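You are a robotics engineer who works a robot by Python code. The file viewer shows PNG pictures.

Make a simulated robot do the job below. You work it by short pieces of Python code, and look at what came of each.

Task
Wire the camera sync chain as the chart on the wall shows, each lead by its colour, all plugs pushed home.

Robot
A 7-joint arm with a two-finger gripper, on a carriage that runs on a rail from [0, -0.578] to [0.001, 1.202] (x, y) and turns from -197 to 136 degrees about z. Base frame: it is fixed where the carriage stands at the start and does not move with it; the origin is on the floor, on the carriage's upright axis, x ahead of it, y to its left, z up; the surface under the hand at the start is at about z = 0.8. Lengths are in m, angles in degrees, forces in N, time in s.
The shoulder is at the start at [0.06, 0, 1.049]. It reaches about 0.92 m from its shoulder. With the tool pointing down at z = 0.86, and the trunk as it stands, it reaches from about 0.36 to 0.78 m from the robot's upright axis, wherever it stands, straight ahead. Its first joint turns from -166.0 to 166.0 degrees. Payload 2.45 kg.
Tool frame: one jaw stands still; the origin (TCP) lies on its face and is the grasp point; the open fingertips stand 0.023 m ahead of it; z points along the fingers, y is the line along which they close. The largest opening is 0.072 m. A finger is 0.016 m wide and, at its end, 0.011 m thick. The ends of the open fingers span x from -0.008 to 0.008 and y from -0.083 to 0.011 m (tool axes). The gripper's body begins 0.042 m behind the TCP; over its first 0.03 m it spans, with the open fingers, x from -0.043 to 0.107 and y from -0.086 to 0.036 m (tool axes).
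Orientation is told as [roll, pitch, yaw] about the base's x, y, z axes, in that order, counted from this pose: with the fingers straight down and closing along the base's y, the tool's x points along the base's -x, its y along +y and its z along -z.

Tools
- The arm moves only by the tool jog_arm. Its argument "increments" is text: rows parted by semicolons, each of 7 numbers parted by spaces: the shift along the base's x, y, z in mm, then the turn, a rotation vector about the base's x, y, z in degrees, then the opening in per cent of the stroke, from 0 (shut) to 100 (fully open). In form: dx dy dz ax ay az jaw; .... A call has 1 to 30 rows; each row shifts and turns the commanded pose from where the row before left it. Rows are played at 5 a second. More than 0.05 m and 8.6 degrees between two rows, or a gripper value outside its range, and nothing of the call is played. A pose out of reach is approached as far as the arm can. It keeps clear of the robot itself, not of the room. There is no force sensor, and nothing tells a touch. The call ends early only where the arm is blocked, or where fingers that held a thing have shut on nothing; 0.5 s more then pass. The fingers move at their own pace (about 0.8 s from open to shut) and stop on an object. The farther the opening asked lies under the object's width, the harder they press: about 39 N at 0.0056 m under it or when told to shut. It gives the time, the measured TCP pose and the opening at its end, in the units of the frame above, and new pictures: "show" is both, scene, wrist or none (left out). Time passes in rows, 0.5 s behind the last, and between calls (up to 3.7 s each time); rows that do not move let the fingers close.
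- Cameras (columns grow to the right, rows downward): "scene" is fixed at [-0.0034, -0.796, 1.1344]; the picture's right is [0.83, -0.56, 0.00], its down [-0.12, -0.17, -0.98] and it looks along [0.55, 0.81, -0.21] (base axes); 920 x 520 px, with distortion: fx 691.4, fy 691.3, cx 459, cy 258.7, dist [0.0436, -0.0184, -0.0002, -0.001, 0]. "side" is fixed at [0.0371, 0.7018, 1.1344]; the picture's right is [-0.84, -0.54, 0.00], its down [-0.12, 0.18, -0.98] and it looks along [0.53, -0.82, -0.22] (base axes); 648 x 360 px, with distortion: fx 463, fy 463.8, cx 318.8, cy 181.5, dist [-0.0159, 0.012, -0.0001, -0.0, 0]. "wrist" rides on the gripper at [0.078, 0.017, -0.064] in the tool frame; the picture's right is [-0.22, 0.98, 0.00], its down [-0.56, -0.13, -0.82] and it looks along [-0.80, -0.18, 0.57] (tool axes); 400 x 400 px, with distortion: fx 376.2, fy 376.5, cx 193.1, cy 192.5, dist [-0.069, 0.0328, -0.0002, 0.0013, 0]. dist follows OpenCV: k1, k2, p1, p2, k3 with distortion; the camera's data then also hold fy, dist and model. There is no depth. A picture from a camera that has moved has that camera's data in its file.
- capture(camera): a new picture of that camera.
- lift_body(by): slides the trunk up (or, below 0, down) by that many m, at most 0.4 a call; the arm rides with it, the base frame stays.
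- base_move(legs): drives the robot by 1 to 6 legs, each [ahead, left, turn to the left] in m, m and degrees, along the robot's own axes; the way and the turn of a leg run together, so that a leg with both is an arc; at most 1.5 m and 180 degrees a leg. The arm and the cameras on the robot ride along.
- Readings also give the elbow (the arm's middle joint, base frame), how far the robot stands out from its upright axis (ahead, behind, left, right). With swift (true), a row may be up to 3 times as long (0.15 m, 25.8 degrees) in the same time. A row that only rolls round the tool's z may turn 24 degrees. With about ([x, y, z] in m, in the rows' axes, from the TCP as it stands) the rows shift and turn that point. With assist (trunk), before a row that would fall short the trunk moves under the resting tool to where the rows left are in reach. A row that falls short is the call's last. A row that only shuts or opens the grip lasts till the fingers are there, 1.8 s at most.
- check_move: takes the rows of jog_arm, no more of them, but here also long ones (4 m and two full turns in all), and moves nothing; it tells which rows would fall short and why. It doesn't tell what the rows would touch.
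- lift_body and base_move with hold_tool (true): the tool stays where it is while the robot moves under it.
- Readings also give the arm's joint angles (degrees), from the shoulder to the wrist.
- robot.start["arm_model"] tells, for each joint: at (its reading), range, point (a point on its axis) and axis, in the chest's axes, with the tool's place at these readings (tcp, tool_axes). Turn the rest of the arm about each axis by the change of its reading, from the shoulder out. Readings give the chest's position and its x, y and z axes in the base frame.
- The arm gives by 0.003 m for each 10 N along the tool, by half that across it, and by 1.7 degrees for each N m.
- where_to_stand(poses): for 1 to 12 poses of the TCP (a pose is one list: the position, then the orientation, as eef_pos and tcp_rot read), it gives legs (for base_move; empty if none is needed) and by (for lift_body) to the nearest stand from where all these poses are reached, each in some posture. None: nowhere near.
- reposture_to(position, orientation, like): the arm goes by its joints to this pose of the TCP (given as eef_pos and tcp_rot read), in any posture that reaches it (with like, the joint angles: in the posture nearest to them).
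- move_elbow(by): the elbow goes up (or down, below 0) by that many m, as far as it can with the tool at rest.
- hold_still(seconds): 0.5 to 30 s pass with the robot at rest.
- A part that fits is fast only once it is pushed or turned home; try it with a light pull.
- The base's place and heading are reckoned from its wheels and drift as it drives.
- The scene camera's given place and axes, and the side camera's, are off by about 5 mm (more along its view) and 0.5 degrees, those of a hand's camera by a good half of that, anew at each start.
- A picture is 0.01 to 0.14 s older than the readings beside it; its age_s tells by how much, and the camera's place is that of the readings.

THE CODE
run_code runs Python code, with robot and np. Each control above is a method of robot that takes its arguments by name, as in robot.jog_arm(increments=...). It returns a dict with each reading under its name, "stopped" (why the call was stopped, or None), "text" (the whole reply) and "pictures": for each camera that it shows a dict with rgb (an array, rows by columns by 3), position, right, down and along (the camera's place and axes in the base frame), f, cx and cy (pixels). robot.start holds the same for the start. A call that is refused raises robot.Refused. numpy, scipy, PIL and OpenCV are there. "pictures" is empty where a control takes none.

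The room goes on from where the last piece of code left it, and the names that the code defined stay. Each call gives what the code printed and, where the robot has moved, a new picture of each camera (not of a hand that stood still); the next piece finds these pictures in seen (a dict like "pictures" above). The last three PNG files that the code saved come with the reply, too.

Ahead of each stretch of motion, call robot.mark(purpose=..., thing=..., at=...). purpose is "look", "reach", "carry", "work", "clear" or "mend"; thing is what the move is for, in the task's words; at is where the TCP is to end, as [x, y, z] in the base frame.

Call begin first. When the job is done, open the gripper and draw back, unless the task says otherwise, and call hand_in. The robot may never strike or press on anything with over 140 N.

Request:
begin()

```text
The code runs in /workdir/runs/start0.
t: 0.0
eef_pos: [0.4561, 0.1311, 1.1191]
tcp_rot: [0.0, 0.0, 0.0]
opening: 0.072
joint angles: [5.6, 13.3, 28.4, 109.7, -26.3, 69.1, 7.0]
elbow: [0.1874, 0.0045, 1.4393]
trunk travel left (down, up): [-0.532, 0.058]
robot x, y, heading: [0.0028, 0.0008, -0.2]
stands out: [0.511, 0.228, 1.412, 0.788]
chest position: [0.0006, 0.0005, 1.0493]
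chest axes: [[1.0, 0.0, 0.0], [0.0, 1.0, 0.0], [0.0, 0.0, 1.0]]
at 0 s; pictures: scene, wrist, side
```

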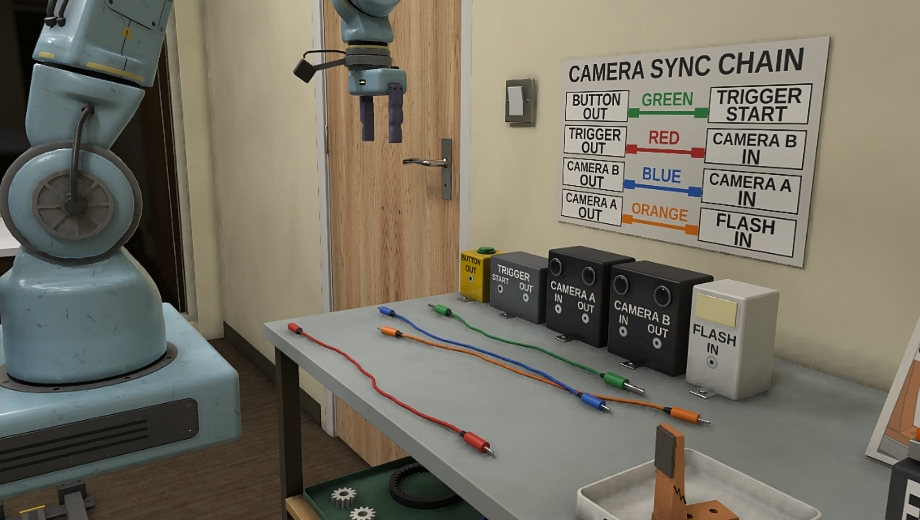

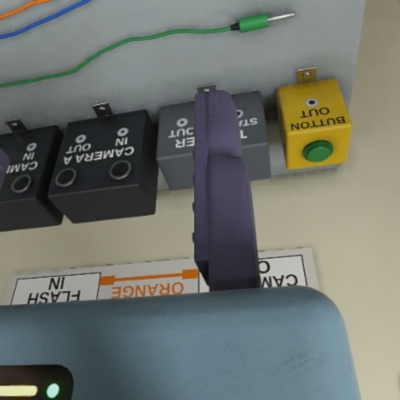

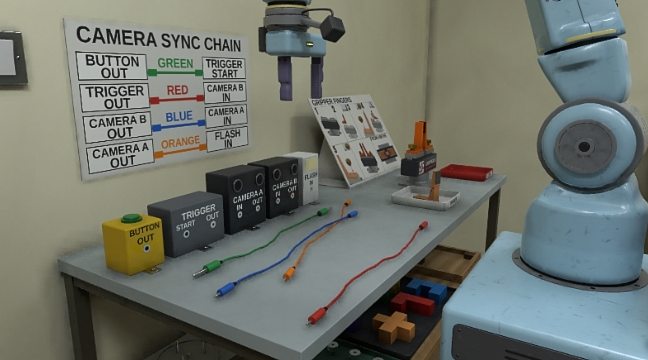

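```python
import numpy as np, cv2
from PIL import Image
s=robot.start
print({k:v for k,v in s.items() if k not in ('pictures',)})
for k,p in s['pictures'].items():
    print(k,{a:b for a,b in p.items() if a!='rgb'},p['rgb'].shape)
def crop(p,box,sc,name):
    im=Image.fromarray(p['rgb']).crop(box)
    im=im.resize((im.width*sc,im.height*sc),Image.BICUBIC); im.save(name)
P0=s['pictures']
crop(P0['scene'],(440,230,800,440),4,'a.png')
crop(P0['scene'],(270,280,730,480),3,'b.png')
crop(P0['side'],(90,140,450,340),4,'c.png')
```

```text
{'stopped': None, 'text': 't: 0.0\neef_pos: [0.4561, 0.1311, 1.1191]\ntcp_rot: [0.0, 0.0, 0.0]\nopening: 0.072\njoint angles: [5.6, 13.3, 28.4, 109.7, -26.3, 69.1, 7.0]\nelbow: [0.1874, 0.0045, 1.4393]\ntrunk travel left (down, up): [-0.532, 0.058]\nrobot x, y, heading: [0.0028, 0.0008, -0.2]\nstands out: [0.511, 0.228, 1.412, 0.788]\nchest position: [0.0006, 0.0005, 1.0493]\nchest axes: [[1.0, 0.0, 0.0], [0.0, 1.0, 0.0], [0.0, 0.0, 1.0]]', 't': 0.0, 'eef_pos': [0.4561, 0.1311, 1.1191], 'tcp_rot': [0.0, 0.0, 0.0], 'opening': 0.072, 'joint angles': [5.6, 13.3, 28.4, 109.7, -26.3, 69.1, 7.0], 'elbow': [0.1874, 0.0045, 1.4393], 'trunk travel left (down, up)': [-0.532, 0.058], 'robot x, y, heading': [0.0028, 0.0008, -0.2], 'stands out': [0.511, 0.228, 1.412, 0.788], 'chest position': [0.0006, 0.0005, 1.0493], 'chest axes': [[1.0, 0.0, 0.0], [0.0, 1.0, 0.0], [0.0, 0.0, 1.0]], 'arm_model': {'at': [5.58, 13.25, 28.44, 109.67, -26.32, 69.1, 7.02], 'range': [[-164.0, 164.0], [-84.0, 118.0], [-147.0, 147.0], [2.0, 147.0], [-164.0, 164.0], [-164.0, 164.0], [-172.0, 172.0]], 'point': [[0.06, 0.0, -0.1684], [0.06, 0.0, 0.0], [0.0878, -0.0027, 0.1185], [0.187, 0.0059, 0.3874], [0.2865, 0.0491, 0.3662], [0.456, 0.1319, 0.2521], [0.456, 0.1319, 0.1821]], 'axis':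 [[0.0, 0.0, -1.0], [0.0972, 0.9953, 0.0], [0.2282, -0.0223, 0.9734], [-0.3759, 0.9202, 0.1092], [0.7689, 0.3754, -0.5175], [-0.1057, 0.8596, -0.4999], [0.0002, 0.0003, -1.0]], 'slides': [False, False, False, False, False, False, False], 'tcp': [0.456, 0.1319, 0.0705], 'tool_axes': [[-1.0, 0.0001, -0.0002], [0.0001, 1.0, 0.0003], [0.0002, 0.0003, -1.0]]}}
scene {'position': array([-0.0034, -0.796 ,  1.1344]), 'right': array([ 0.8271, -0.5621,  0.    ]), 'down': array([-0.1164, -0.1713, -0.9783]), 'along': array([ 0.5499,  0.8092, -0.2071]), 'f': 691.4, 'cx': 459.0, 'cy': 258.7, 'fy': 691.3, 'dist': array([ 0.0436, -0.0184, -0.0002, -0.001 ,  0.    ]), 'model': 'radial', 'age_s': 0.018} (520, 920, 3)
wrist {'position': array([0.379 , 0.1487, 1.1849]), 'right': array([0.219 , 0.9757, 0.0022]), 'down': array([ 0.559 , -0.1273,  0.8193]), 'along': array([ 0.7997, -0.1781, -0.5733]), 'f': 376.2, 'cx': 193.1, 'cy': 192.5, 'fy': 376.5, 'dist': array([-0.069 ,  0.0328, -0.0002,  0.0013,  0.    ]), 'model': 'radial', 'age_s': 0.026} (400, 400, 3)
side {'position': array([0.0371, 0.7018, 1.1344]), 'right': array([-0.8406, -0.5417,  0.    ]), 'down': array([-0.1187,  0.1843, -0.9757]), 'along': array([ 0.5285, -0.8201, -0.2192]), 'f': 463.0, 'cx': 318.8, 'cy': 181.5, 'fy': 463.8, 'dist': array([-0.0159,  0.012 , -0.0001, -0.    ,  0.    ]), 'model': 'radial', 'age_s': 0.047} (360, 648, 3)
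at 0 s; pictures: a.png, b.png, c.png
```

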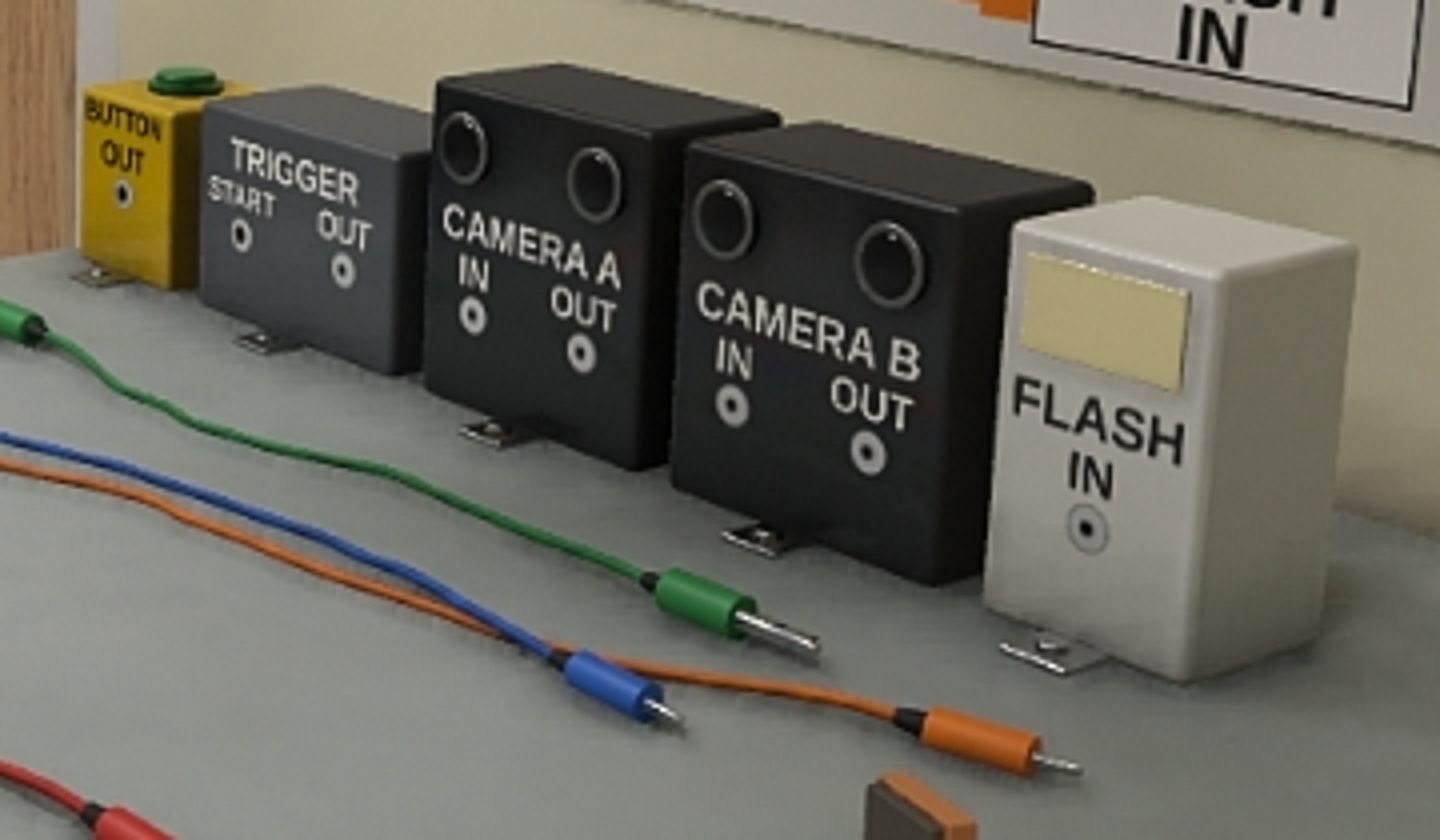

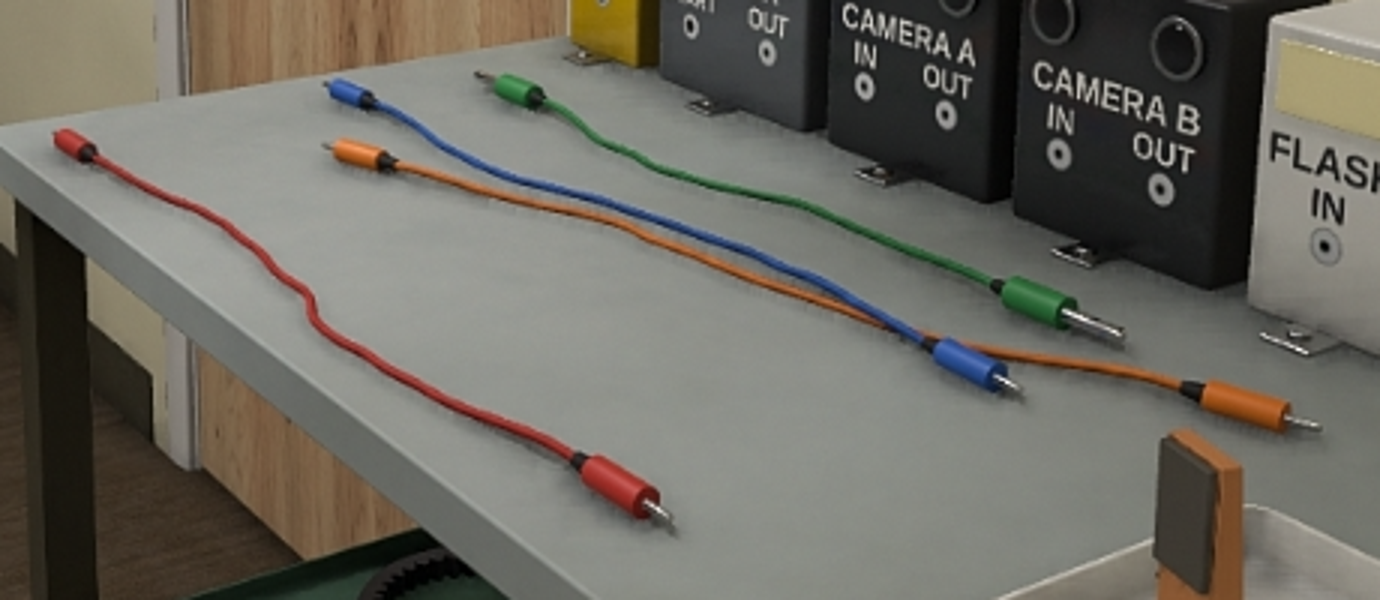

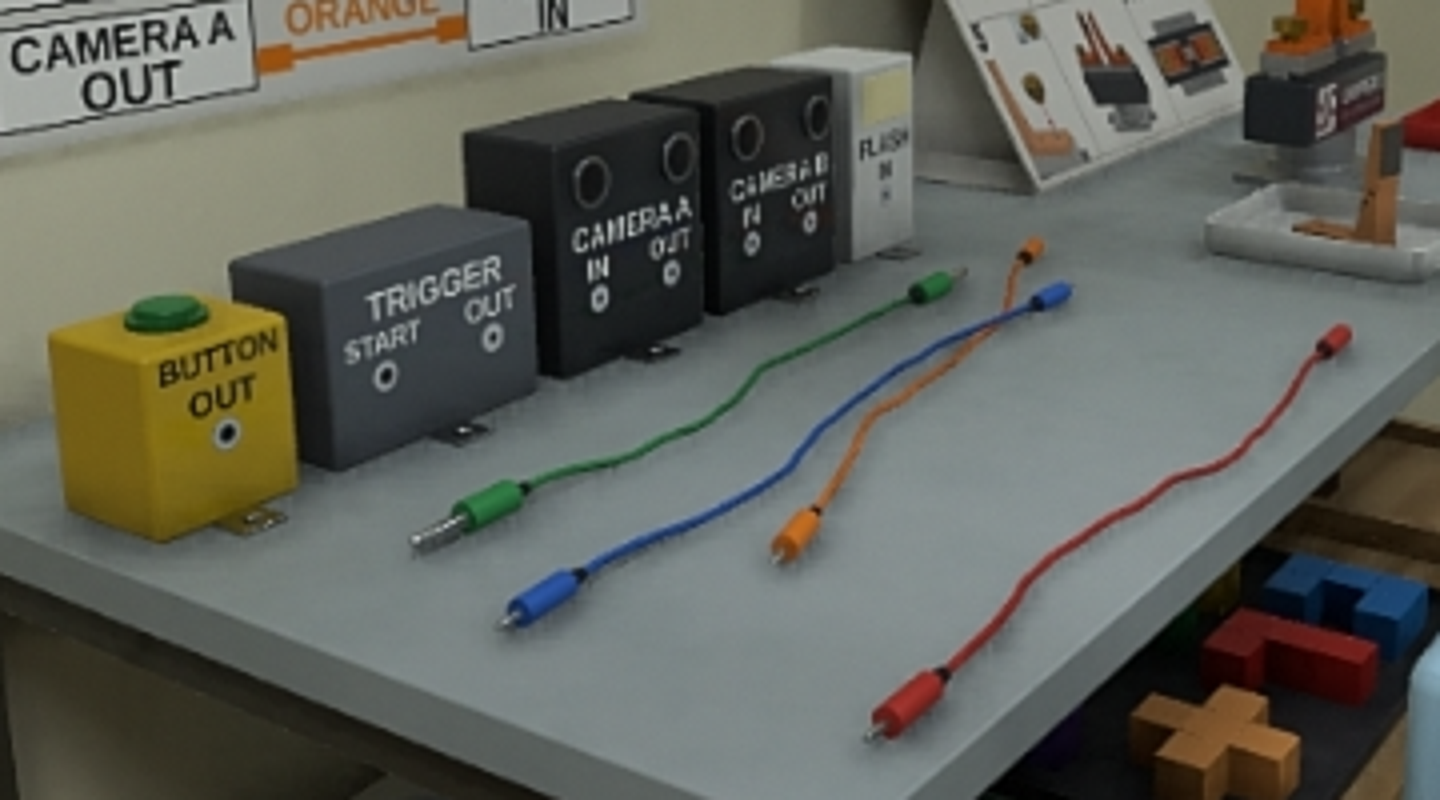

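```python
def cap(cam,n=1):
    ims=[]
    for i in range(n):
        r=robot.capture(camera=cam)
        p=r['pictures'][cam]; ims.append(p['rgb'].astype(np.float32))
    p=dict(p); p['rgb']=np.clip(np.mean(ims,0)+.5,0,255).astype(np.uint8); p['std']=np.std(ims,0).mean()
    return p
A={c:cap(c,4) for c in ('scene','side','wrist')}
print([A[c]['std'] for c in A])
def crop(p,box,sc,name=None,grid=10):
    from PIL import ImageDraw
    im=Image.fromarray(p['rgb']).crop(box)
    im=im.resize((im.width*sc,im.height*sc),Image.BICUBIC)
    if grid:
        d=ImageDraw.Draw(im)
        for x in range((box[0]//grid+1)*grid,box[2],grid):
            X=(x+.5-box[0])*sc; d.line([(X,0),(X,6)],fill=(255,255,0)); 
            if x%(2*grid)==0: d.text((X-8,7),str(x),fill=(255,255,0))
        for y in range((box[1]//grid+1)*grid,box[3],grid):
            Y=(y+.5-box[1])*sc; d.line([(0,Y),(6,Y)],fill=(255,255,0)); 
            if y%(2*grid)==0: d.text((8,Y-5),str(y),fill=(255,255,0))
    if name: im.save(name)
    return im
crop(A['wrist'],(0,0,400,240),3,'a.png')
crop(A['scene'],(540,20,850,280),3,'b.png')
crop(A['scene'],(280,0,440,160),6,'c.png')
```

```text
[np.float32(0.60596913), np.float32(0.6033722), np.float32(3.2036254)]
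at 0 s; pictures: a.png, b.png, c.png
```

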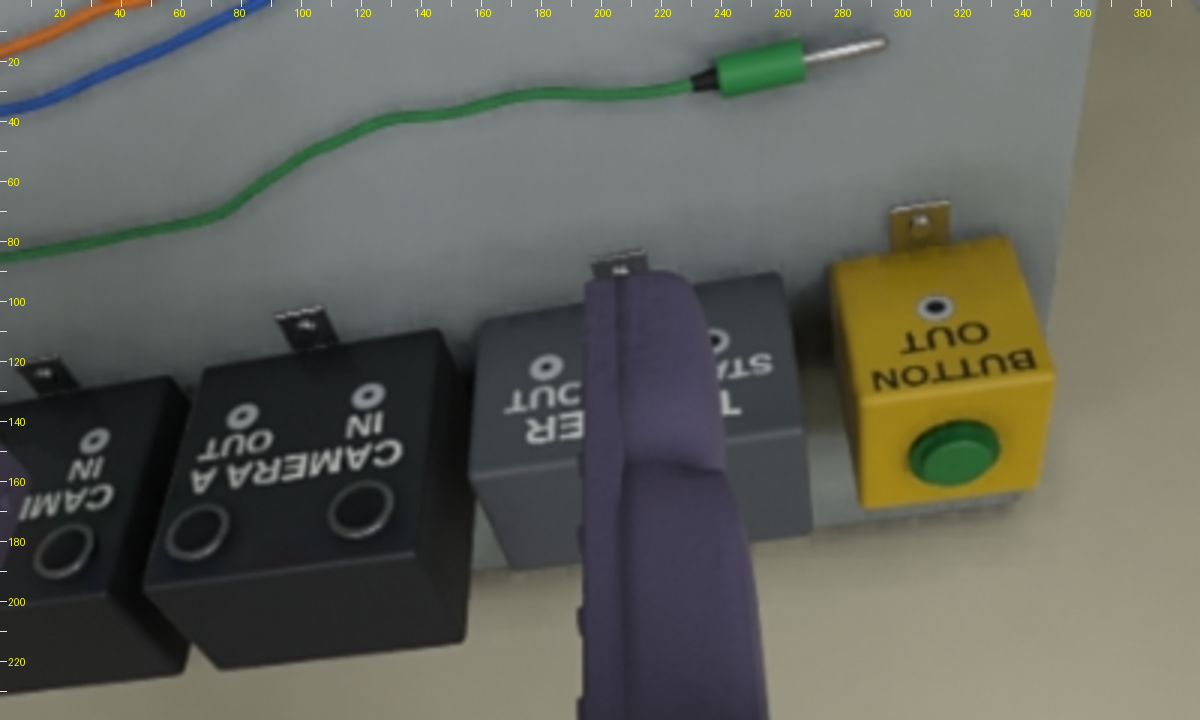

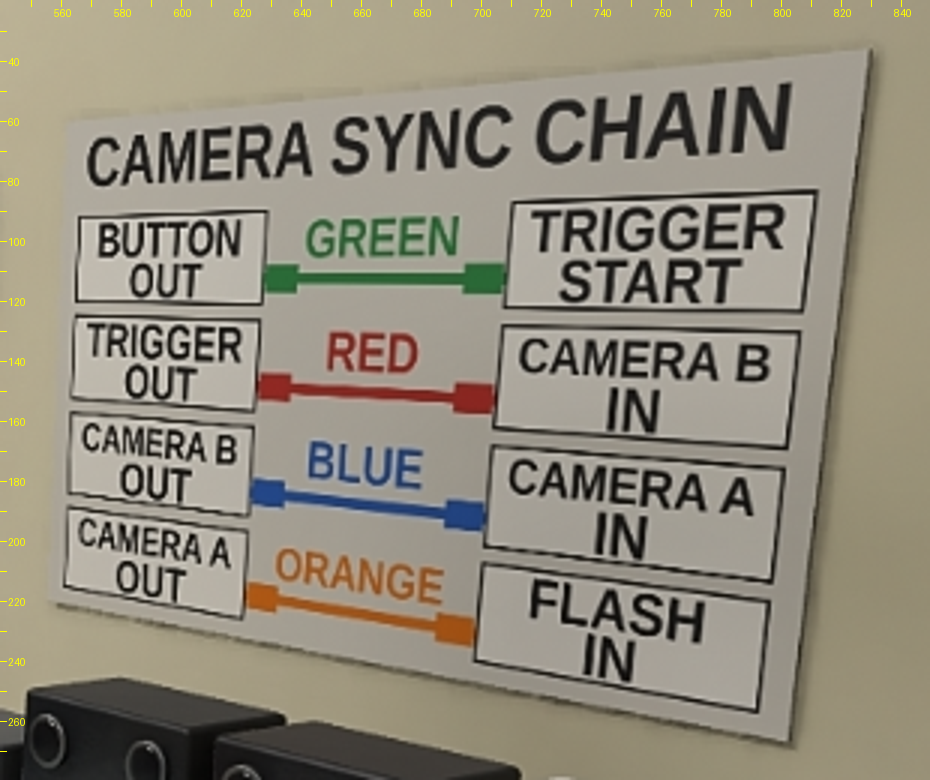

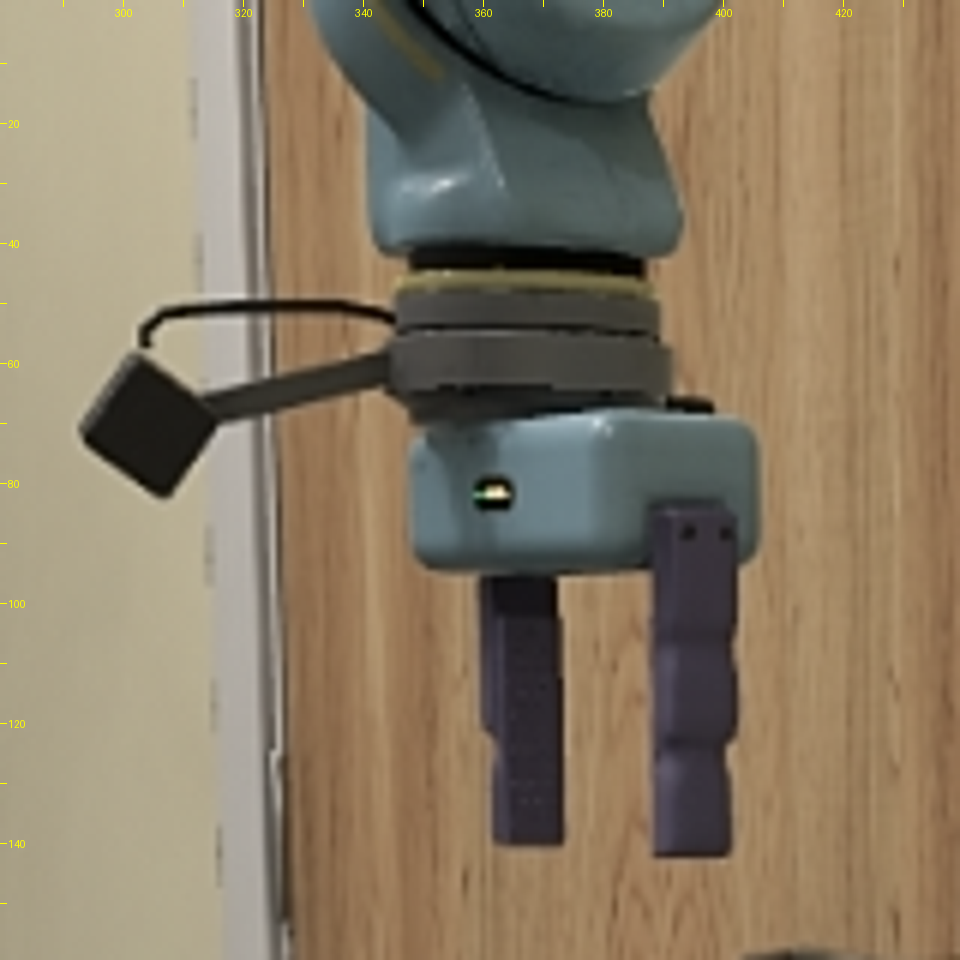

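```python
from scipy.spatial.transform import Rotation as Rot
from scipy.optimize import least_squares
from scipy import ndimage as ndi
def Kof(p): return np.array([[p['f'],0,p['cx']],[0,p['fy'],p['cy']],[0,0,1.]])
def Rof(p):
    M=np.array([p['right'],p['down'],p['along']]).T
    u,_,v=np.linalg.svd(M); return u@v
def projc(p,Xc):
    Xc=np.atleast_2d(Xc); x=Xc[:,0]/Xc[:,2]; y=Xc[:,1]/Xc[:,2]
    k1,k2,p1,p2,k3=p['dist']; r2=x*x+y*y; g=1+k1*r2+k2*r2*r2+k3*r2**3
    xd=x*g+2*p1*x*y+p2*(r2+2*x*x); yd=y*g+p1*(r2+2*y*y)+2*p2*x*y
    return np.stack([p['f']*xd+p['cx'],p['fy']*yd+p['cy']],1)
def proj(p,X):
    X=np.atleast_2d(X); return projc(p,(X-p['position'])@Rof(p))
def rayc(p,uv):
    n=cv2.undistortPointsIter(np.array(uv,float).reshape(-1,1,2),Kof(p),np.array(p['dist'],float),None,None,(3,50,1e-10)).reshape(-1,2)
    d=np.c_[n,np.ones(len(n))]; return d/np.linalg.norm(d,axis=1)[:,None]
def ray(p,uv): return (rayc(p,uv)@Rof(p).T)[0]
def tri(obs):
    M=np.zeros((3,3)); b=np.zeros(3)
    for p,uv in obs:
        d=ray(p,uv); Q=np.eye(3)-np.outer(d,d); M+=Q; b+=Q@p['position']
    X=np.linalg.solve(M,b)
    return X,[np.round(proj(p,X)[0]-uv,2) for p,uv in obs]
def onplane(p,uv,val,ax=2):
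    d=ray(p,uv); t=(val-p['position'][ax])/d[ax]; return p['position']+t*d
def ringfit(p,uv,r0,show=False):
    # fit of blurred elliptical ring (bg, ring, hole)
    g=p['rgb'].astype(float)
    R=int(r0*1.5+1.5); x0,y0=int(round(uv[0])),int(round(uv[1]))
    ys,xs=np.mgrid[y0-R:y0+R+1,x0-R:x0+R+1]
    m=((xs-uv[0])**2+(ys-uv[1])**2<=(r0*1.35+1)**2)&(xs>=0)&(ys>=0)&(xs<g.shape[1])&(ys<g.shape[0])
    xs=xs[m];ys=ys[m]; v=g[ys,xs]
    from scipy.special import erf
    def res(q):
        cx,cy,a,b,c,ri,sg=q
        dx=xs-cx;dy=ys-cy
        u=a*dx+b*dy; w=b*dx+c*dy; rr=np.sqrt(u*u+w*w)+1e-6
        gr=np.sqrt((a*u+b*w)**2+(b*u+c*w)**2)/rr+1e-6
        o=.5*(1+erf((1-rr)/gr/sg/1.414)); h=.5*(1+erf((ri-rr)/gr/sg/1.414))
        B=np.stack([1-o,o-h,h],1)
        co=np.linalg.lstsq(B,v,rcond=None)[0]
        return (B@co-v).ravel()
    r=least_squares(res,[uv[0],uv[1],1/r0,0,1/r0,.35,.7],bounds=([uv[0]-r0,uv[1]-r0,.4/r0,-1,.4/r0,.15,.3],[uv[0]+r0,uv[1]+r0,4/r0,1,4/r0,.7,3]))
    if show: print(np.round(r.x,3),np.sqrt(np.mean(r.fun**2)))
    return r.x[:2]
names=['BO','TS','TO','AI','AO','BI','BOUT','FI']
sc=[(122,194),(241,236),(343,271),(473,315),(581,353),(732,406),(868,453),(1087,528)]
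sd=[(227,433),(385,376),(492,337),(600,298),(672,272),(752,243),(811,222),(886,195)]
wr={'BO':(935,307),'TO':(547,367),'AI':(368,396),'AO':(242,417),'BI':(95,441)}
OB={}
for n,a,b in zip(names,sc,sd):
    OB[n]={'scene':ringfit(A['scene'],(440+a[0]/4-.5,230+a[1]/4-.5),4.2,1),'side':ringfit(A['side'],(90+b[0]/4-.5,140+b[1]/4-.5),3,1)}
    if n in wr: OB[n]['wrist']=ringfit(A['wrist'],(wr[n][0]/3-.5,wr[n][1]/3-.5),4.8,1)
np.set_printoptions(precision=4,suppress=True,linewidth=160)
for n in names:
    print(n,tri([(A[c],OB[n][c]) for c in ('scene','side')]),tri([(A[c],OB[n][c]) for c in OB[n]]))
```

```text
[ 4.70133e+02  2.78030e+02  4.31000e-01 -2.20000e-02  2.58000e-01
  4.50000e-01  5.28000e-01] 10.479497126869736
[1.46401e+02 2.47900e+02 3.11000e-01 3.30000e-02 2.65000e-01 5.42000e-01
 4.72000e-01] 4.849532297023073
[3.11392e+02 1.01991e+02 1.63000e-01 5.00000e-03 2.41000e-01 4.74000e-01
 7.99000e-01] 7.881834863960876
[ 4.99683e+02  2.88178e+02  4.09000e-01 -2.70000e-02  2.45000e-01
  5.02000e-01  3.25000e-01] 7.739562155771891
[1.86037e+02 2.33476e+02 3.50000e-01 3.20000e-02 2.74000e-01 5.10000e-01
 4.26000e-01] 5.763440099749199
[ 5.25195e+02  2.97073e+02  3.69000e-01 -2.60000e-02  2.40000e-01
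  2.95000e-01  4.14000e-01] 6.8933259706667025
[2.12722e+02 2.23859e+02 4.03000e-01 3.30000e-02 2.91000e-01 3.19000e-01
 4.70000e-01] 4.086568002174594
[1.81655e+02 1.21994e+02 1.89000e-01 2.50000e-02 2.48000e-01 3.26000e-01
 5.60000e-01] 11.574296194125191
[ 5.57714e+02  3.08367e+02  3.22000e-01 -2.60000e-02  2.24000e-01
  3.55000e-01  3.24000e-01] 8.974692042034562
[2.39504e+02 2.14082e+02 4.60000e-01 3.60000e-02 3.11000e-01 3.47000e-01
 3.05000e-01] 9.830691889688739
[1.22306e+02 1.31506e+02 1.95000e-01 3.40000e-02 2.53000e-01 3.06000e-01
 6.02000e-01] 12.503100129674126
[ 5.84774e+02  3.17763e+02  3.00000e-01 -2.40000e-02  2.13000e-01
  3.26000e-01  3.84000e-01] 6.691441513077994
[2.57385e+02 2.07675e+02 5.12000e-01 3.90000e-02 3.28000e-01 3.76000e-01
 3.48000e-01] 10.591948798166666
[8.03800e+01 1.38365e+02 2.09000e-01 4.50000e-02 2.60000e-01 3.34000e-01
 5.34000e-01] 16.167381567777777
[ 6.22546e+02  3.30879e+02  2.61000e-01 -2.30000e-02  2.00000e-01
  3.34000e-01  4.58000e-01] 5.321425763984233
[2.77591e+02 2.00300e+02 5.77000e-01 4.20000e-02 3.50000e-01 3.72000e-01
 3.00000e-01] 9.491097387555165
[3.10720e+01 1.46552e+02 2.26000e-01 5.60000e-02 2.68000e-01 3.25000e-01
 5.65000e-01] 12.825318066766943
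[ 6.56471e+02  3.42654e+02  2.36000e-01 -2.10000e-02  1.87000e-01
  3.51000e-01  3.92000e-01] 6.833802801514074
[2.92142e+02 1.94997e+02 6.59000e-01 4.90000e-02 3.60000e-01 3.19000e-01
 3.53000e-01] 11.069802041306165
[ 7.11098e+02  3.61724e+02  2.80000e-01 -3.30000e-02  2.38000e-01
  4.35000e-01  5.10000e-01] 10.186041356658972
[3.10957e+02 1.88275e+02 4.86000e-01 6.00000e-03 6.13000e-01 1.50000e-01
 2.30700e+00] 6.854486044637689
BO (array([0.7114, 0.2177, 0.838 ]), [array([ 0.47, -1.36]), array([0.48, 1.42])]) (array([0.7105, 0.2197, 0.8379]), [array([-0.51, -1.44]), array([-0.14,  1.91]), array([-1.72,  1.21])])
TS (array([0.7108, 0.1274, 0.8384]), [array([ 0.58, -1.67]), array([0.51, 1.51])]) (array([0.7108, 0.1274, 0.8384]), [array([ 0.58, -1.67]), array([0.51, 1.51])])
TO (array([0.7102, 0.0572, 0.8385]), [array([ 0.67, -1.94]), array([0.54, 1.57])]) (array([0.7095, 0.0589, 0.8379]), [array([-0.27, -1.76]), array([0.19, 2.11]), array([-1.12,  1.47])])
AI (array([ 0.7095, -0.023 ,  0.8388]), [array([ 0.81, -2.35]), array([0.58, 1.68])]) (array([ 0.7089, -0.0215,  0.838 ]), [array([-0.17, -2.03]), array([0.31, 2.24]), array([-0.99,  1.63])])
AO (array([ 0.7091, -0.0829,  0.8389]), [array([ 0.89, -2.61]), array([0.58, 1.69])]) (array([ 0.7085, -0.0815,  0.838 ]), [array([-0.08, -2.19]), array([0.4 , 2.24]), array([-0.84,  1.67])])
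BI (array([ 0.7085, -0.158 ,  0.8392]), [array([ 1.04, -3.07]), array([0.61, 1.77])]) (array([ 0.7079, -0.1567,  0.8382]), [array([ 0.01, -2.52]), array([0.49, 2.33]), array([-0.78,  1.8 ])])
BOUT (array([ 0.7082, -0.2178,  0.8393]), [array([ 1.17, -3.47]), array([0.63, 1.82])]) (array([ 0.7082, -0.2178,  0.8393]), [array([ 1.17, -3.47]), array([0.63, 1.82])])
FI (array([ 0.7073, -0.3025,  0.8395]), [array([ 1.35, -4.04]), array([0.64, 1.84])]) (array([ 0.7073, -0.3025,  0.8395]), [array([ 1.35, -4.04]), array([0.64, 1.84])])
at 0 s; pictures: none, as the robot has not moved
```

```python
def mosaic(items,name,cols=4):
    w=max(i.width for i in items);h=max(i.height for i in items)
    rows=(len(items)+cols-1)//cols
    M=Image.new('RGB',(w*min(cols,len(items)),h*rows))
    for k,i in enumerate(items): M.paste(i,((k%cols)*w,(k//cols)*h))
    M.save(name)
def cc(p,uv,r,sc,grid=5,ry=None):
    ry=ry or r
    x,y=int(round(uv[0])),int(round(uv[1])); return crop(p,(x-r,y-ry,x+r,y+ry),sc,None,grid)
mosaic([cc(A['scene'],u,26,7) for u in [(440,310),(386,311),(390,331),(295,328),(623,383),(595,402),(687,415),(479,444)]],'a.png')
mosaic([cc(A['side'],u,18,10) for u in [(207,269),(225,290),(289,274),(317,316),(324,211),(353,214),(348,203),(423,225)]],'b.png')
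```

```text
at 0 s; pictures: a.png, b.png
```

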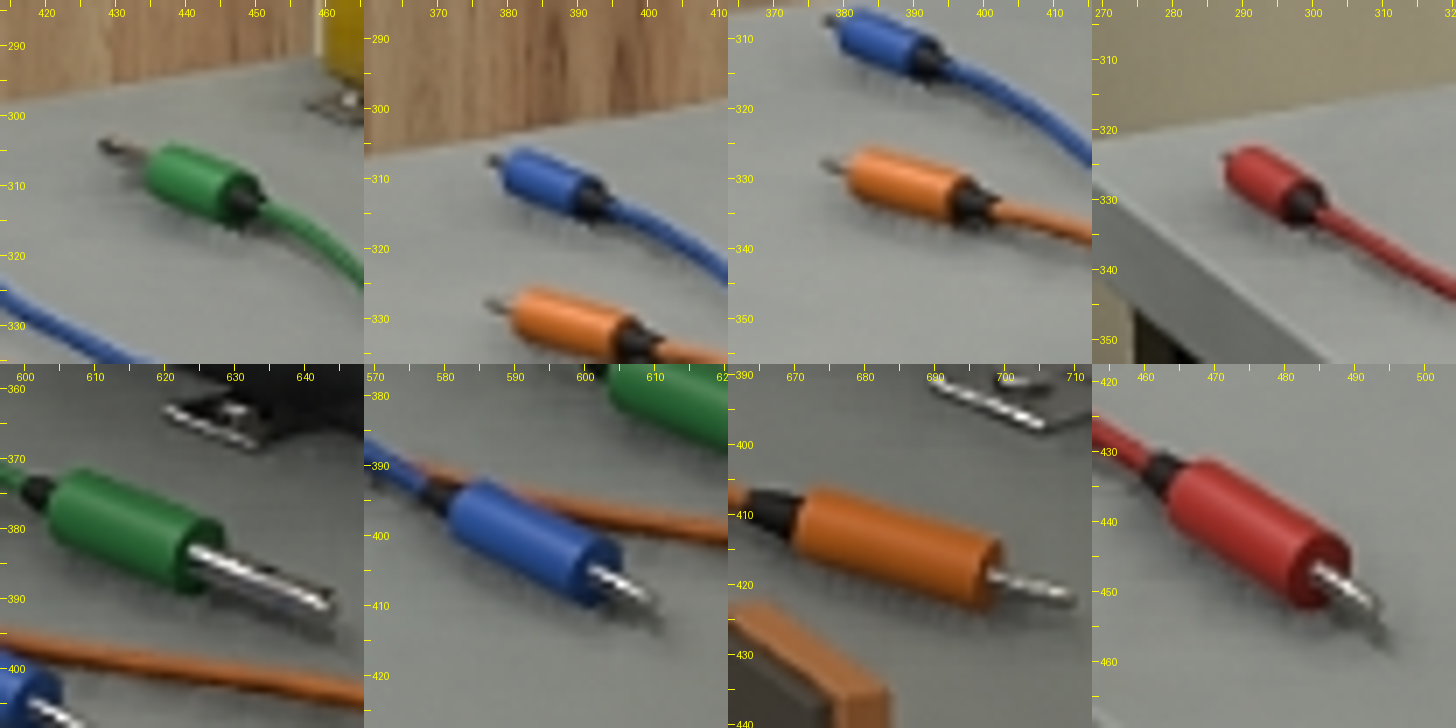

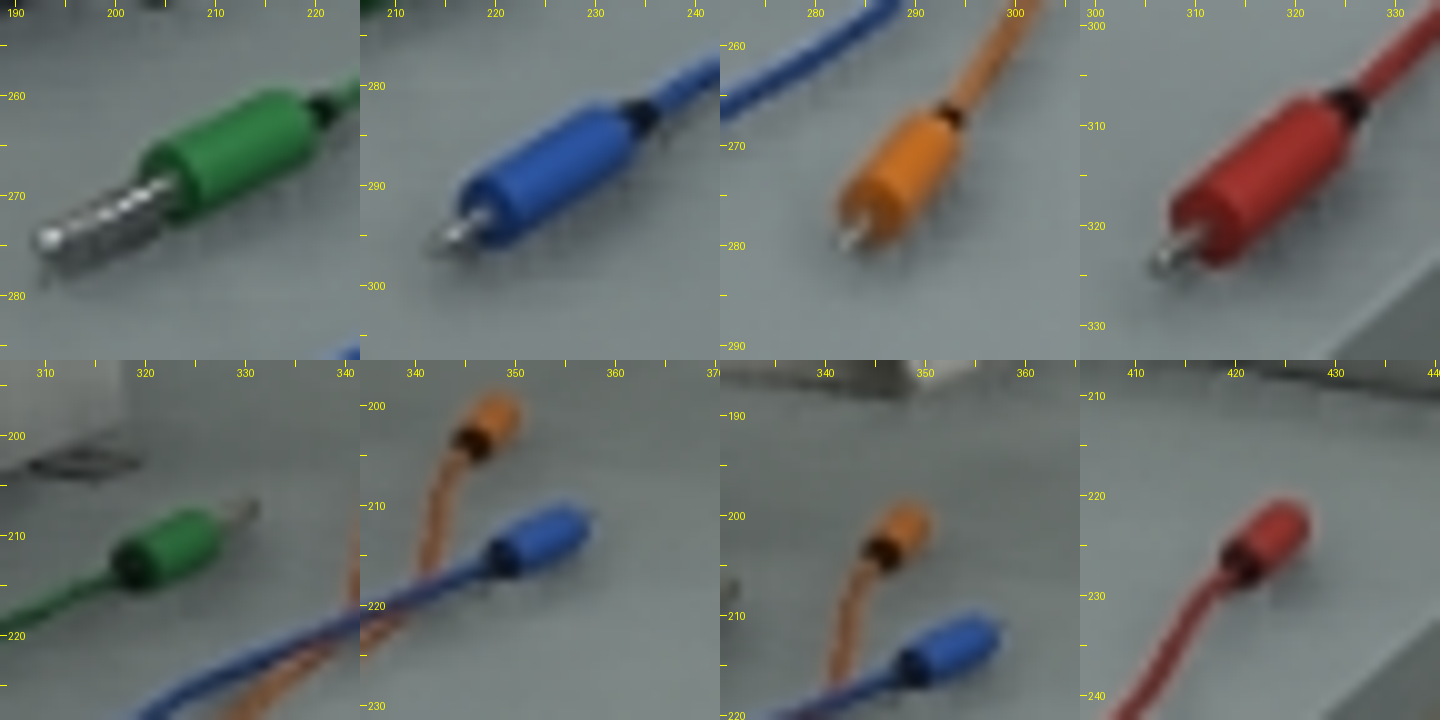

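```python
PL={
'gL':dict(scene=[(428.4,304.2),(441.5,309.6),(451.2,313.4)],side=[(193.0,274.6),(211.4,266.1),(221.6,260.9)],wrist=[(887/3-.5,42/3-.5),(761/3-.5,68/3-.5),(692/3-.5,85/3-.5)]),
'bL':dict(scene=[(377.6,307.2),(385.9,310.6),(394.4,314.1)],side=[(215.5,295.5),(225.4,289.0),(235.7,282.5)]),
'oL':dict(scene=[(377.4,327.8),(389.6,331.1),(401.5,334.5)],side=[(283.1,279.8),(288.3,273.3),(294,266.5)]),
'rL':dict(scene=[(287.5,324.1),(293.8,327.8),(300.6,332.1)],side=[(306.5,323.9),(316.5,315.5),(326.3,307.2)]),
'gR':dict(scene=[(643.6,391.1),(615.8,380.4),(600.1,374.1)],side=[(331,207.3),(322.3,211.5),(317.5,214.2)]),
'bR':dict(scene=[(610.1,409.8),(592.9,401.1),(577.4,393.2)],side=[None,(352.7,213.5),(347.7,216.1)]),
'oR':dict(scene=[(709.9,422.2),(684.8,414.9),(663.4,408.8)],side=[None,(347.4,202),(345,204.7)]),
'rR':dict(scene=[(493.2,452.8),(476.4,441.8),(461.1,431.9)],side=[None,(423.2,224.5),(419.7,228)])}
for n,d in PL.items():
    for i in range(3):
        o=[(A[c],d[c][i]) for c in d if d[c][i] is not None]
        if len(o)>1: print(n,i,tri(o))
T0=np.array(s['eef_pos']); R0=np.diag([-1.,1,-1])
def Rt(rpy): return Rot.from_euler('xyz',rpy,degrees=True).as_matrix()@R0
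from PIL import ImageDraw
def ov(p,uv,r,sc,pts=(),lines=(),ry=None,grid=5):
    ry=ry or r
    im=cc(p,uv,r,sc,grid,ry); d=ImageDraw.Draw(im); o=np.array([int(round(uv[0]))-r,int(round(uv[1]))-ry])
    for q in pts:
        x,y=(np.array(q)+.5-o)*sc; d.ellipse([x-2,y-2,x+2,y+2],outline=(255,0,255))
    for L in lines:
        d.line([tuple((np.array(q)+.5-o)*sc) for q in L],fill=(0,255,255))
    return im
ft=np.array([[x,y,.023] for x in(-.008,.008) for y in (0,.011,-.072,-.083)])
W=ft@R0.T+T0
mosaic([ov(A['scene'],(380,120),35,10,proj(A['scene'],W)),ov(A['side'],(302,80),35,10,proj(A['side'],W))],'a.png')
ov(A['wrist'],(200,200),200,2,proj(A['wrist'],W),grid=20).save('b.png')
```

```text
gL 0 (array([0.6106, 0.2057, 0.8067]), [array([-0.79, -1.38]), array([-0.31,  1.8 ]), array([-2.39,  1.73])])
gL 1 (array([0.6108, 0.1622, 0.8068]), [array([-0.41, -1.21]), array([-0.  ,  1.54]), array([-1.42,  1.32])])
gL 2 (array([0.6125, 0.136 , 0.8065]), [array([-0.8 , -1.43]), array([-0.35,  1.84]), array([-2.28,  1.71])])
bL 0 (array([0.5277, 0.2348, 0.8057]), [array([ 0.16, -0.3 ]), array([0.16, 0.34])])
bL 1 (array([0.5306, 0.2099, 0.8054]), [array([ 0.25, -0.48]), array([0.24, 0.52])])
bL 2 (array([0.5326, 0.1837, 0.8056]), [array([ 0.33, -0.62]), array([0.3 , 0.65])])
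oL 0 (array([0.4741, 0.1326, 0.8054]), [array([ 0.32, -0.54]), array([0.28, 0.52])])
oL 1 (array([0.4819, 0.1072, 0.8056]), [array([ 0.38, -0.66]), array([0.32, 0.6 ])])
oL 2 (array([0.4884, 0.081 , 0.8066]), [array([ 0.58, -1.04]), array([0.47, 0.9 ])])
rL 0 (array([0.3635, 0.2269, 0.8055]), [array([-0.17,  0.21]), array([-0.17, -0.26])])
rL 1 (array([0.3639, 0.2011, 0.8061]), [array([-0.17,  0.21]), array([-0.16, -0.25])])
rL 2 (array([0.3644, 0.1739, 0.8065]), [array([-0.08,  0.1 ]), array([-0.07, -0.11])])
gR 0 (array([ 0.625 , -0.2708,  0.8081]), [array([ 1.25, -3.13]), array([0.63, 1.47])])
gR 1 (array([ 0.6236, -0.2274,  0.8077]), [array([ 1.27, -3.14]), array([0.68, 1.59])])
gR 2 (array([ 0.6216, -0.2021,  0.8079]), [array([ 1.13, -2.76]), array([0.62, 1.46])])
bR 1 (array([ 0.5543, -0.2568,  0.8069]), [array([ 1.33, -2.95]), array([0.67, 1.39])])
bR 2 (array([ 0.5541, -0.231 ,  0.8073]), [array([ 1.16, -2.56]), array([0.61, 1.27])])
oR 1 (array([ 0.6149, -0.339 ,  0.807 ]), [array([ 1.68, -4.21]), array([0.76, 1.75])])
oR 2 (array([ 0.6085, -0.3146,  0.8065]), [array([ 1.59, -3.9 ]), array([0.75, 1.69])])
rR 1 (array([ 0.3789, -0.2675,  0.8081]), [array([ 1.33, -2.07]), array([0.64, 0.9 ])])
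rR 2 (array([ 0.3776, -0.2411,  0.808 ]), [array([ 0.94, -1.44]), array([0.47, 0.66])])
at 0 s; pictures: a.png, b.png
```

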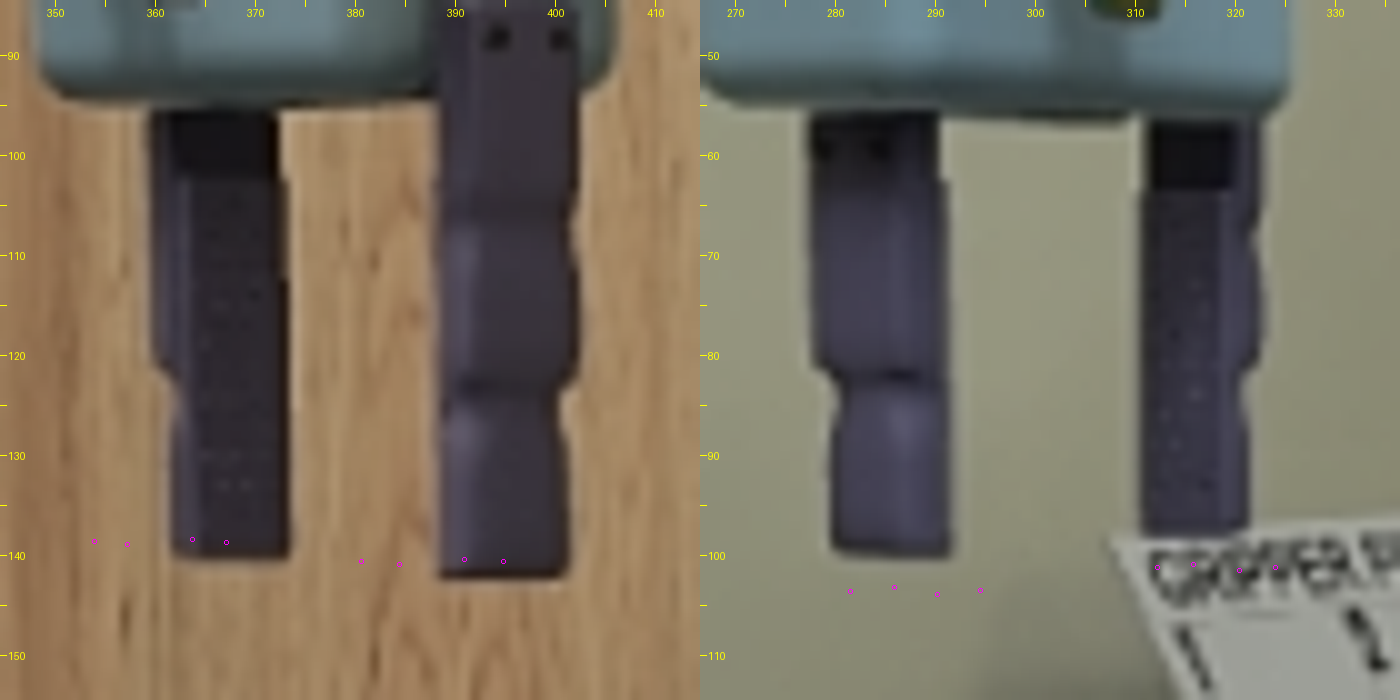

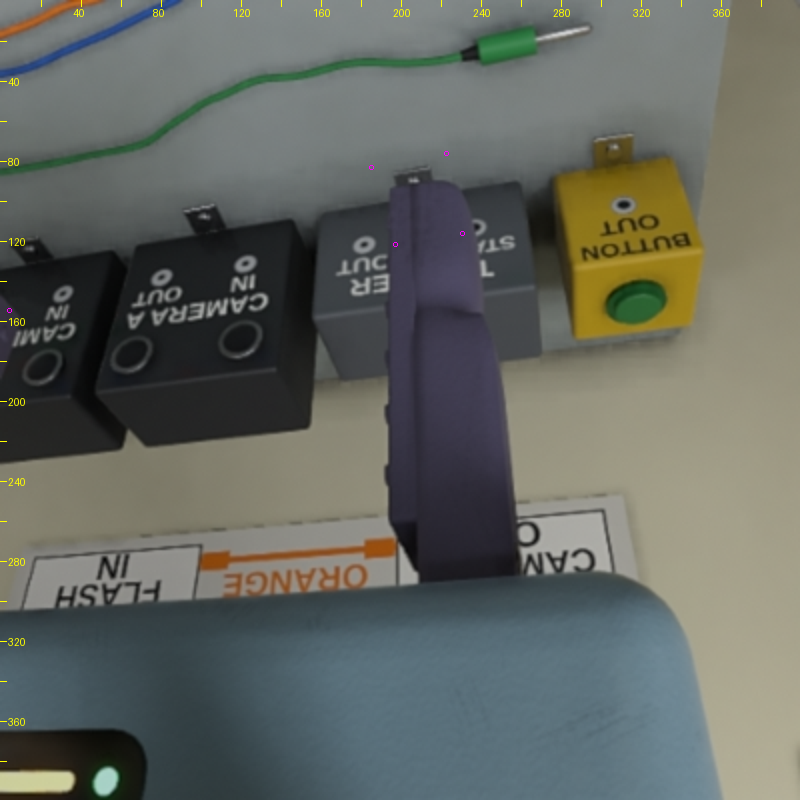

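```python
r=robot.capture(camera='wrist'); print(r['text']); print({a:b for a,b in r['pictures']['wrist'].items() if a!='rgb'}); print(r.keys())
print([m for m in dir(robot) if not m.startswith('_')])
# box tops
for nm,a in dict(btn=(84,88),trigL=(205,102),trigR=(398,155),camA_L=(438,80),camA_R=(650,132),camB_R=(960,210),flashR=(1222,275),flashL=(1014,225)).items():
    print(nm,onplane(A['scene'],(440+a[0]/4-.5,230+a[1]/4-.5),0.709,0))
```

```text
taken
{'position': array([0.379 , 0.1487, 1.1849]), 'right': array([0.219 , 0.9757, 0.0022]), 'down': array([ 0.559 , -0.1273,  0.8193]), 'along': array([ 0.7997, -0.1781, -0.5733]), 'f': 376.2, 'cx': 193.1, 'cy': 192.5, 'fy': 376.5, 'dist': array([-0.069 ,  0.0328, -0.0002,  0.0013,  0.    ]), 'model': 'radial', 'age_s': 0.026}
dict_keys(['stopped', 'text', 'taken', 'pictures'])
['Refused', 'start']
btn [0.709  0.2473 0.8807]
trigL [0.709  0.1534 0.89  ]
trigR [0.709  0.0246 0.8903]
camA_L [0.709  0.002  0.9246]
camA_R [ 0.709  -0.1113  0.9242]
camB_R [ 0.709  -0.2458  0.923 ]
flashR [ 0.709  -0.3378  0.9225]
flashL [ 0.709  -0.2662  0.9224]
at 0 s; pictures: none, as the robot has not moved
```

```python
def boxlines(lo,hi):
    c=np.array([[x,y,z] for x in (lo[0],hi[0]) for y in (lo[1],hi[1]) for z in (lo[2],hi[2])])
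    return [c[[i,j]] for i in range(8) for j in range(i) if bin(i^j).count('1')==1]
L=boxlines((-.043,-.086,-.072),(.043,.036,-.042))
ims=[]
for c,uv,off in (('scene',(355,75),(7,1.8)),('side',(305,50),(-2.5,-3.5))):
    ims.append(ov(A[c],uv,72 if c=='scene' else 52,5 if c=='scene' else 7,[],[proj(A[c],l@R0.T+T0)+off for l in L],grid=10))
mosaic(ims,'a.png')
```

```text
at 0 s; pictures: a.png
```

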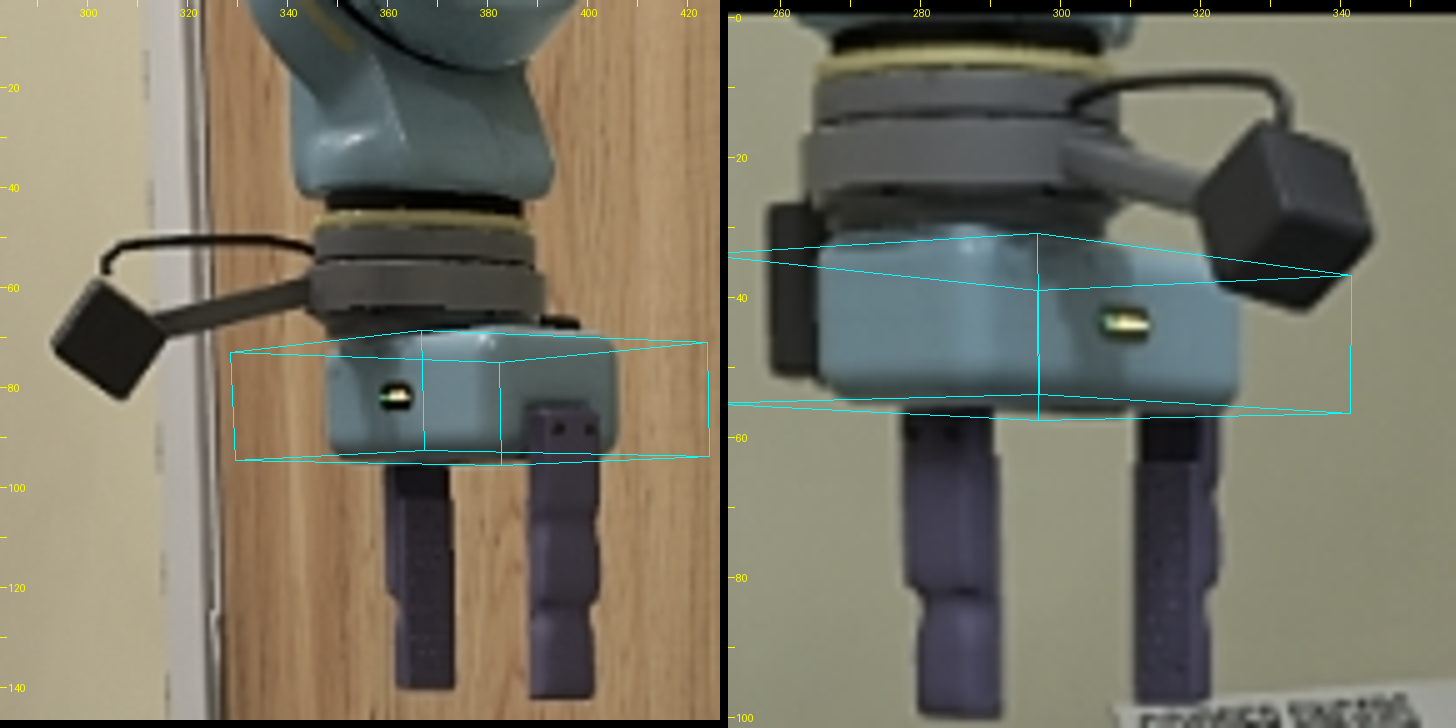

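```python
from scipy.interpolate import PchipInterpolator, CubicSpline
TH=27.
def RY(yaw,th=None): return Rt([0,-(TH if th is None else th),yaw])
class C: pass
C.p=np.array([0.4563,0.1316,1.1196]); C.e=np.array([0.,0.,0.]); C.j=100.
def plan(wps,v=0.03,w=7.5,minrows=2,start=None,smooth=0.02):
    # wps: list of (pos, rpy, jaw). Polyline with rounded corners, eased at both ends.
    p0,e0,j0=start or (C.p,C.e,C.j)
    Q=np.array([np.r_[p0,e0,j0]]+[np.r_[p,e,j] for p,e,j in wps])
    def dist(a,b):
        return max(np.linalg.norm(a[:3]-b[:3])/v,np.degrees((Rot.from_matrix(Rt(b[3:6])@Rt(a[3:6]).T)).magnitude())/w,1e-3)
    S=np.r_[0,np.cumsum([dist(a,b) for a,b in zip(Q[:-1],Q[1:])])]
    ss=np.linspace(0,S[-1],601); D=np.stack([np.interp(ss,S,Q[:,k]) for k in range(7)],1)
    if len(wps)>1 and smooth:
        sg=min(smooth/v/(ss[1])/2,60); n=int(4*sg)+1
        E=np.r_[2*D[0]-D[n:0:-1],D,2*D[-1]-D[-2:-n-2:-1]]
        D=ndi.gaussian_filter1d(E,sg,axis=0)[n:-n]
    N=max(minrows,int(np.ceil(S[-1]+(1.5 if S[-1]>2 else 0))))
    sp=np.ones(N)
    if N>=4: sp[0]=sp[-1]=.45; sp[1]=sp[-2]=.85
    t=np.r_[0,np.cumsum(sp)]/sp.sum()*S[-1]
    P=np.stack([np.interp(t,ss,D[:,k]) for k in range(7)],1); P[0]=Q[0]; P[-1]=Q[-1]
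    return P
def rows(P):
    out=[]
    for a,b in zip(P[:-1],P[1:]):
        rv=np.degrees(Rot.from_matrix(Rt(b[3:6])@Rt(a[3:6]).T).as_rotvec())
        out.append(' '.join('%.3f'%x for x in np.r_[(b[:3]-a[:3])*1000,rv,np.clip(b[6],0,100)]))
    return '; '.join(out)
LOG=[]
def play(P,tag='',n=3):
    r=robot.jog_arm(increments=rows(P))
    C.p=P[-1,:3].copy();C.e=P[-1,3:6].copy();C.j=P[-1,6]
    print(tag,'rows',len(P)-1,'stopped',r['stopped'],'t',r['t'],'cmd',C.p,C.e,'read',r['eef_pos'],r['tcp_rot'],'d(mm)',np.round((np.array(r['eef_pos'])-C.p)*1000,1),'open',r['opening'],'q',r['joint angles'])
    if r['stopped'] or 'short' in r['text']: print(r['text'])
    F=dict(tag=tag,r=r,p=C.p.copy(),e=C.e.copy(),j=C.j)
    if n:
        F['wrist']=cap('wrist',n);F['scene']=cap('scene',1);F['side']=cap('side',1)
    LOG.append(F); print('frame',len(LOG)-1); return F
LOG.append(dict(tag='start',r=s,p=C.p.copy(),e=C.e.copy(),j=100,**A))
def tcp_for(center,yaw,rad,gap=0.0015,clear=0.002,zt=0.800,back=0.003):
    R=RY(yaw); f=np.array([np.cos(np.radians(yaw)),np.sin(np.radians(yaw)),0]); l=R[:,1]
    th=np.radians(TH); z=zt+clear+.023*np.cos(th)+.008*np.sin(th)
    h=z-(zt+rad)
    p=np.array([center[0],center[1],z])+l*(rad+gap)-f*(back+h*np.tan(th))
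    return p
g=tcp_for((0.6108,0.1622),91.5,.007); print(g)
pre=g-RY(91.5)[:,2]*0.05+RY(91.5)[:,1]*0.008
P=plan([(pre-RY(91.5)[:,2]*0.05,(0,-TH,91.5),50),(pre,(0,-TH,91.5),50)]); print(P)
print(robot.check_move(increments=rows(P))['text'])
for pos,yaw in [((0.68,0.225,0.857),0),((0.68,-0.296,0.857),0),((0.63,-0.13,0.826),-90),((0.62,-0.33,0.826),-75),((0.357,0.19,0.826),91),((0.385,-0.255,0.826),-87)]:
    PP=np.array([np.r_[C.p,C.e,50],np.r_[pos,0,-TH,yaw,50]])
    print(pos,yaw,robot.check_move(increments=rows(PP))['text'])
```

```text
[0.6026 0.1492 0.8261]
[[  0.4563   0.1316   1.1196   0.       0.       0.     100.    ]
 [  0.4612   0.1306   1.1125   0.      -0.9422   3.1931  98.2552]
 [  0.4704   0.1288   1.099    0.      -2.722    9.2244  94.9593]
 [  0.4812   0.1266   1.0831   0.      -4.8158  16.3201  91.0819]
 [  0.492    0.1244   1.0673   0.      -6.9096  23.4158  87.2045]
 [  0.5028   0.1223   1.0514   0.      -9.0034  30.5116  83.327 ]
 [  0.5136   0.1201   1.0356   0.     -11.0972  37.6073  79.4496]
 [  0.5245   0.1179   1.0198   0.     -13.191   44.703   75.5721]
 [  0.5353   0.1158   1.0039   0.     -15.2849  51.7987  71.6947]
 [  0.5461   0.1136   0.9881   0.     -17.3787  58.8944  67.8173]
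 [  0.5569   0.1114   0.9722   0.     -19.4725  65.9901  63.9398]
 [  0.5677   0.1093   0.9564   0.     -21.5663  73.0858  60.0624]
 [  0.5786   0.1071   0.9405   0.     -23.6601  80.1815  56.185 ]
 [  0.5893   0.105    0.9246   0.     -25.7423  87.2377  52.3291]
 [  0.5955   0.1093   0.9044   0.     -26.9589  91.3608  50.0761]
 [  0.5954   0.1203   0.8824   0.     -27.      91.5     50.    ]
 [  0.5952   0.1263   0.8707   0.     -27.      91.5     50.    ]]
every row is in reach
(0.68, 0.225, 0.857) 0 every row is in reach
(0.68, -0.296, 0.857) 0 every row is in reach
(0.63, -0.13, 0.826) -90 every row is in reach
(0.62, -0.33, 0.826) -75 every row is in reach
(0.357, 0.19, 0.826) 91 every row is in reach
(0.385, -0.255, 0.826) -87 every row is in reach
at 0 s; pictures: scene, wrist, side
```

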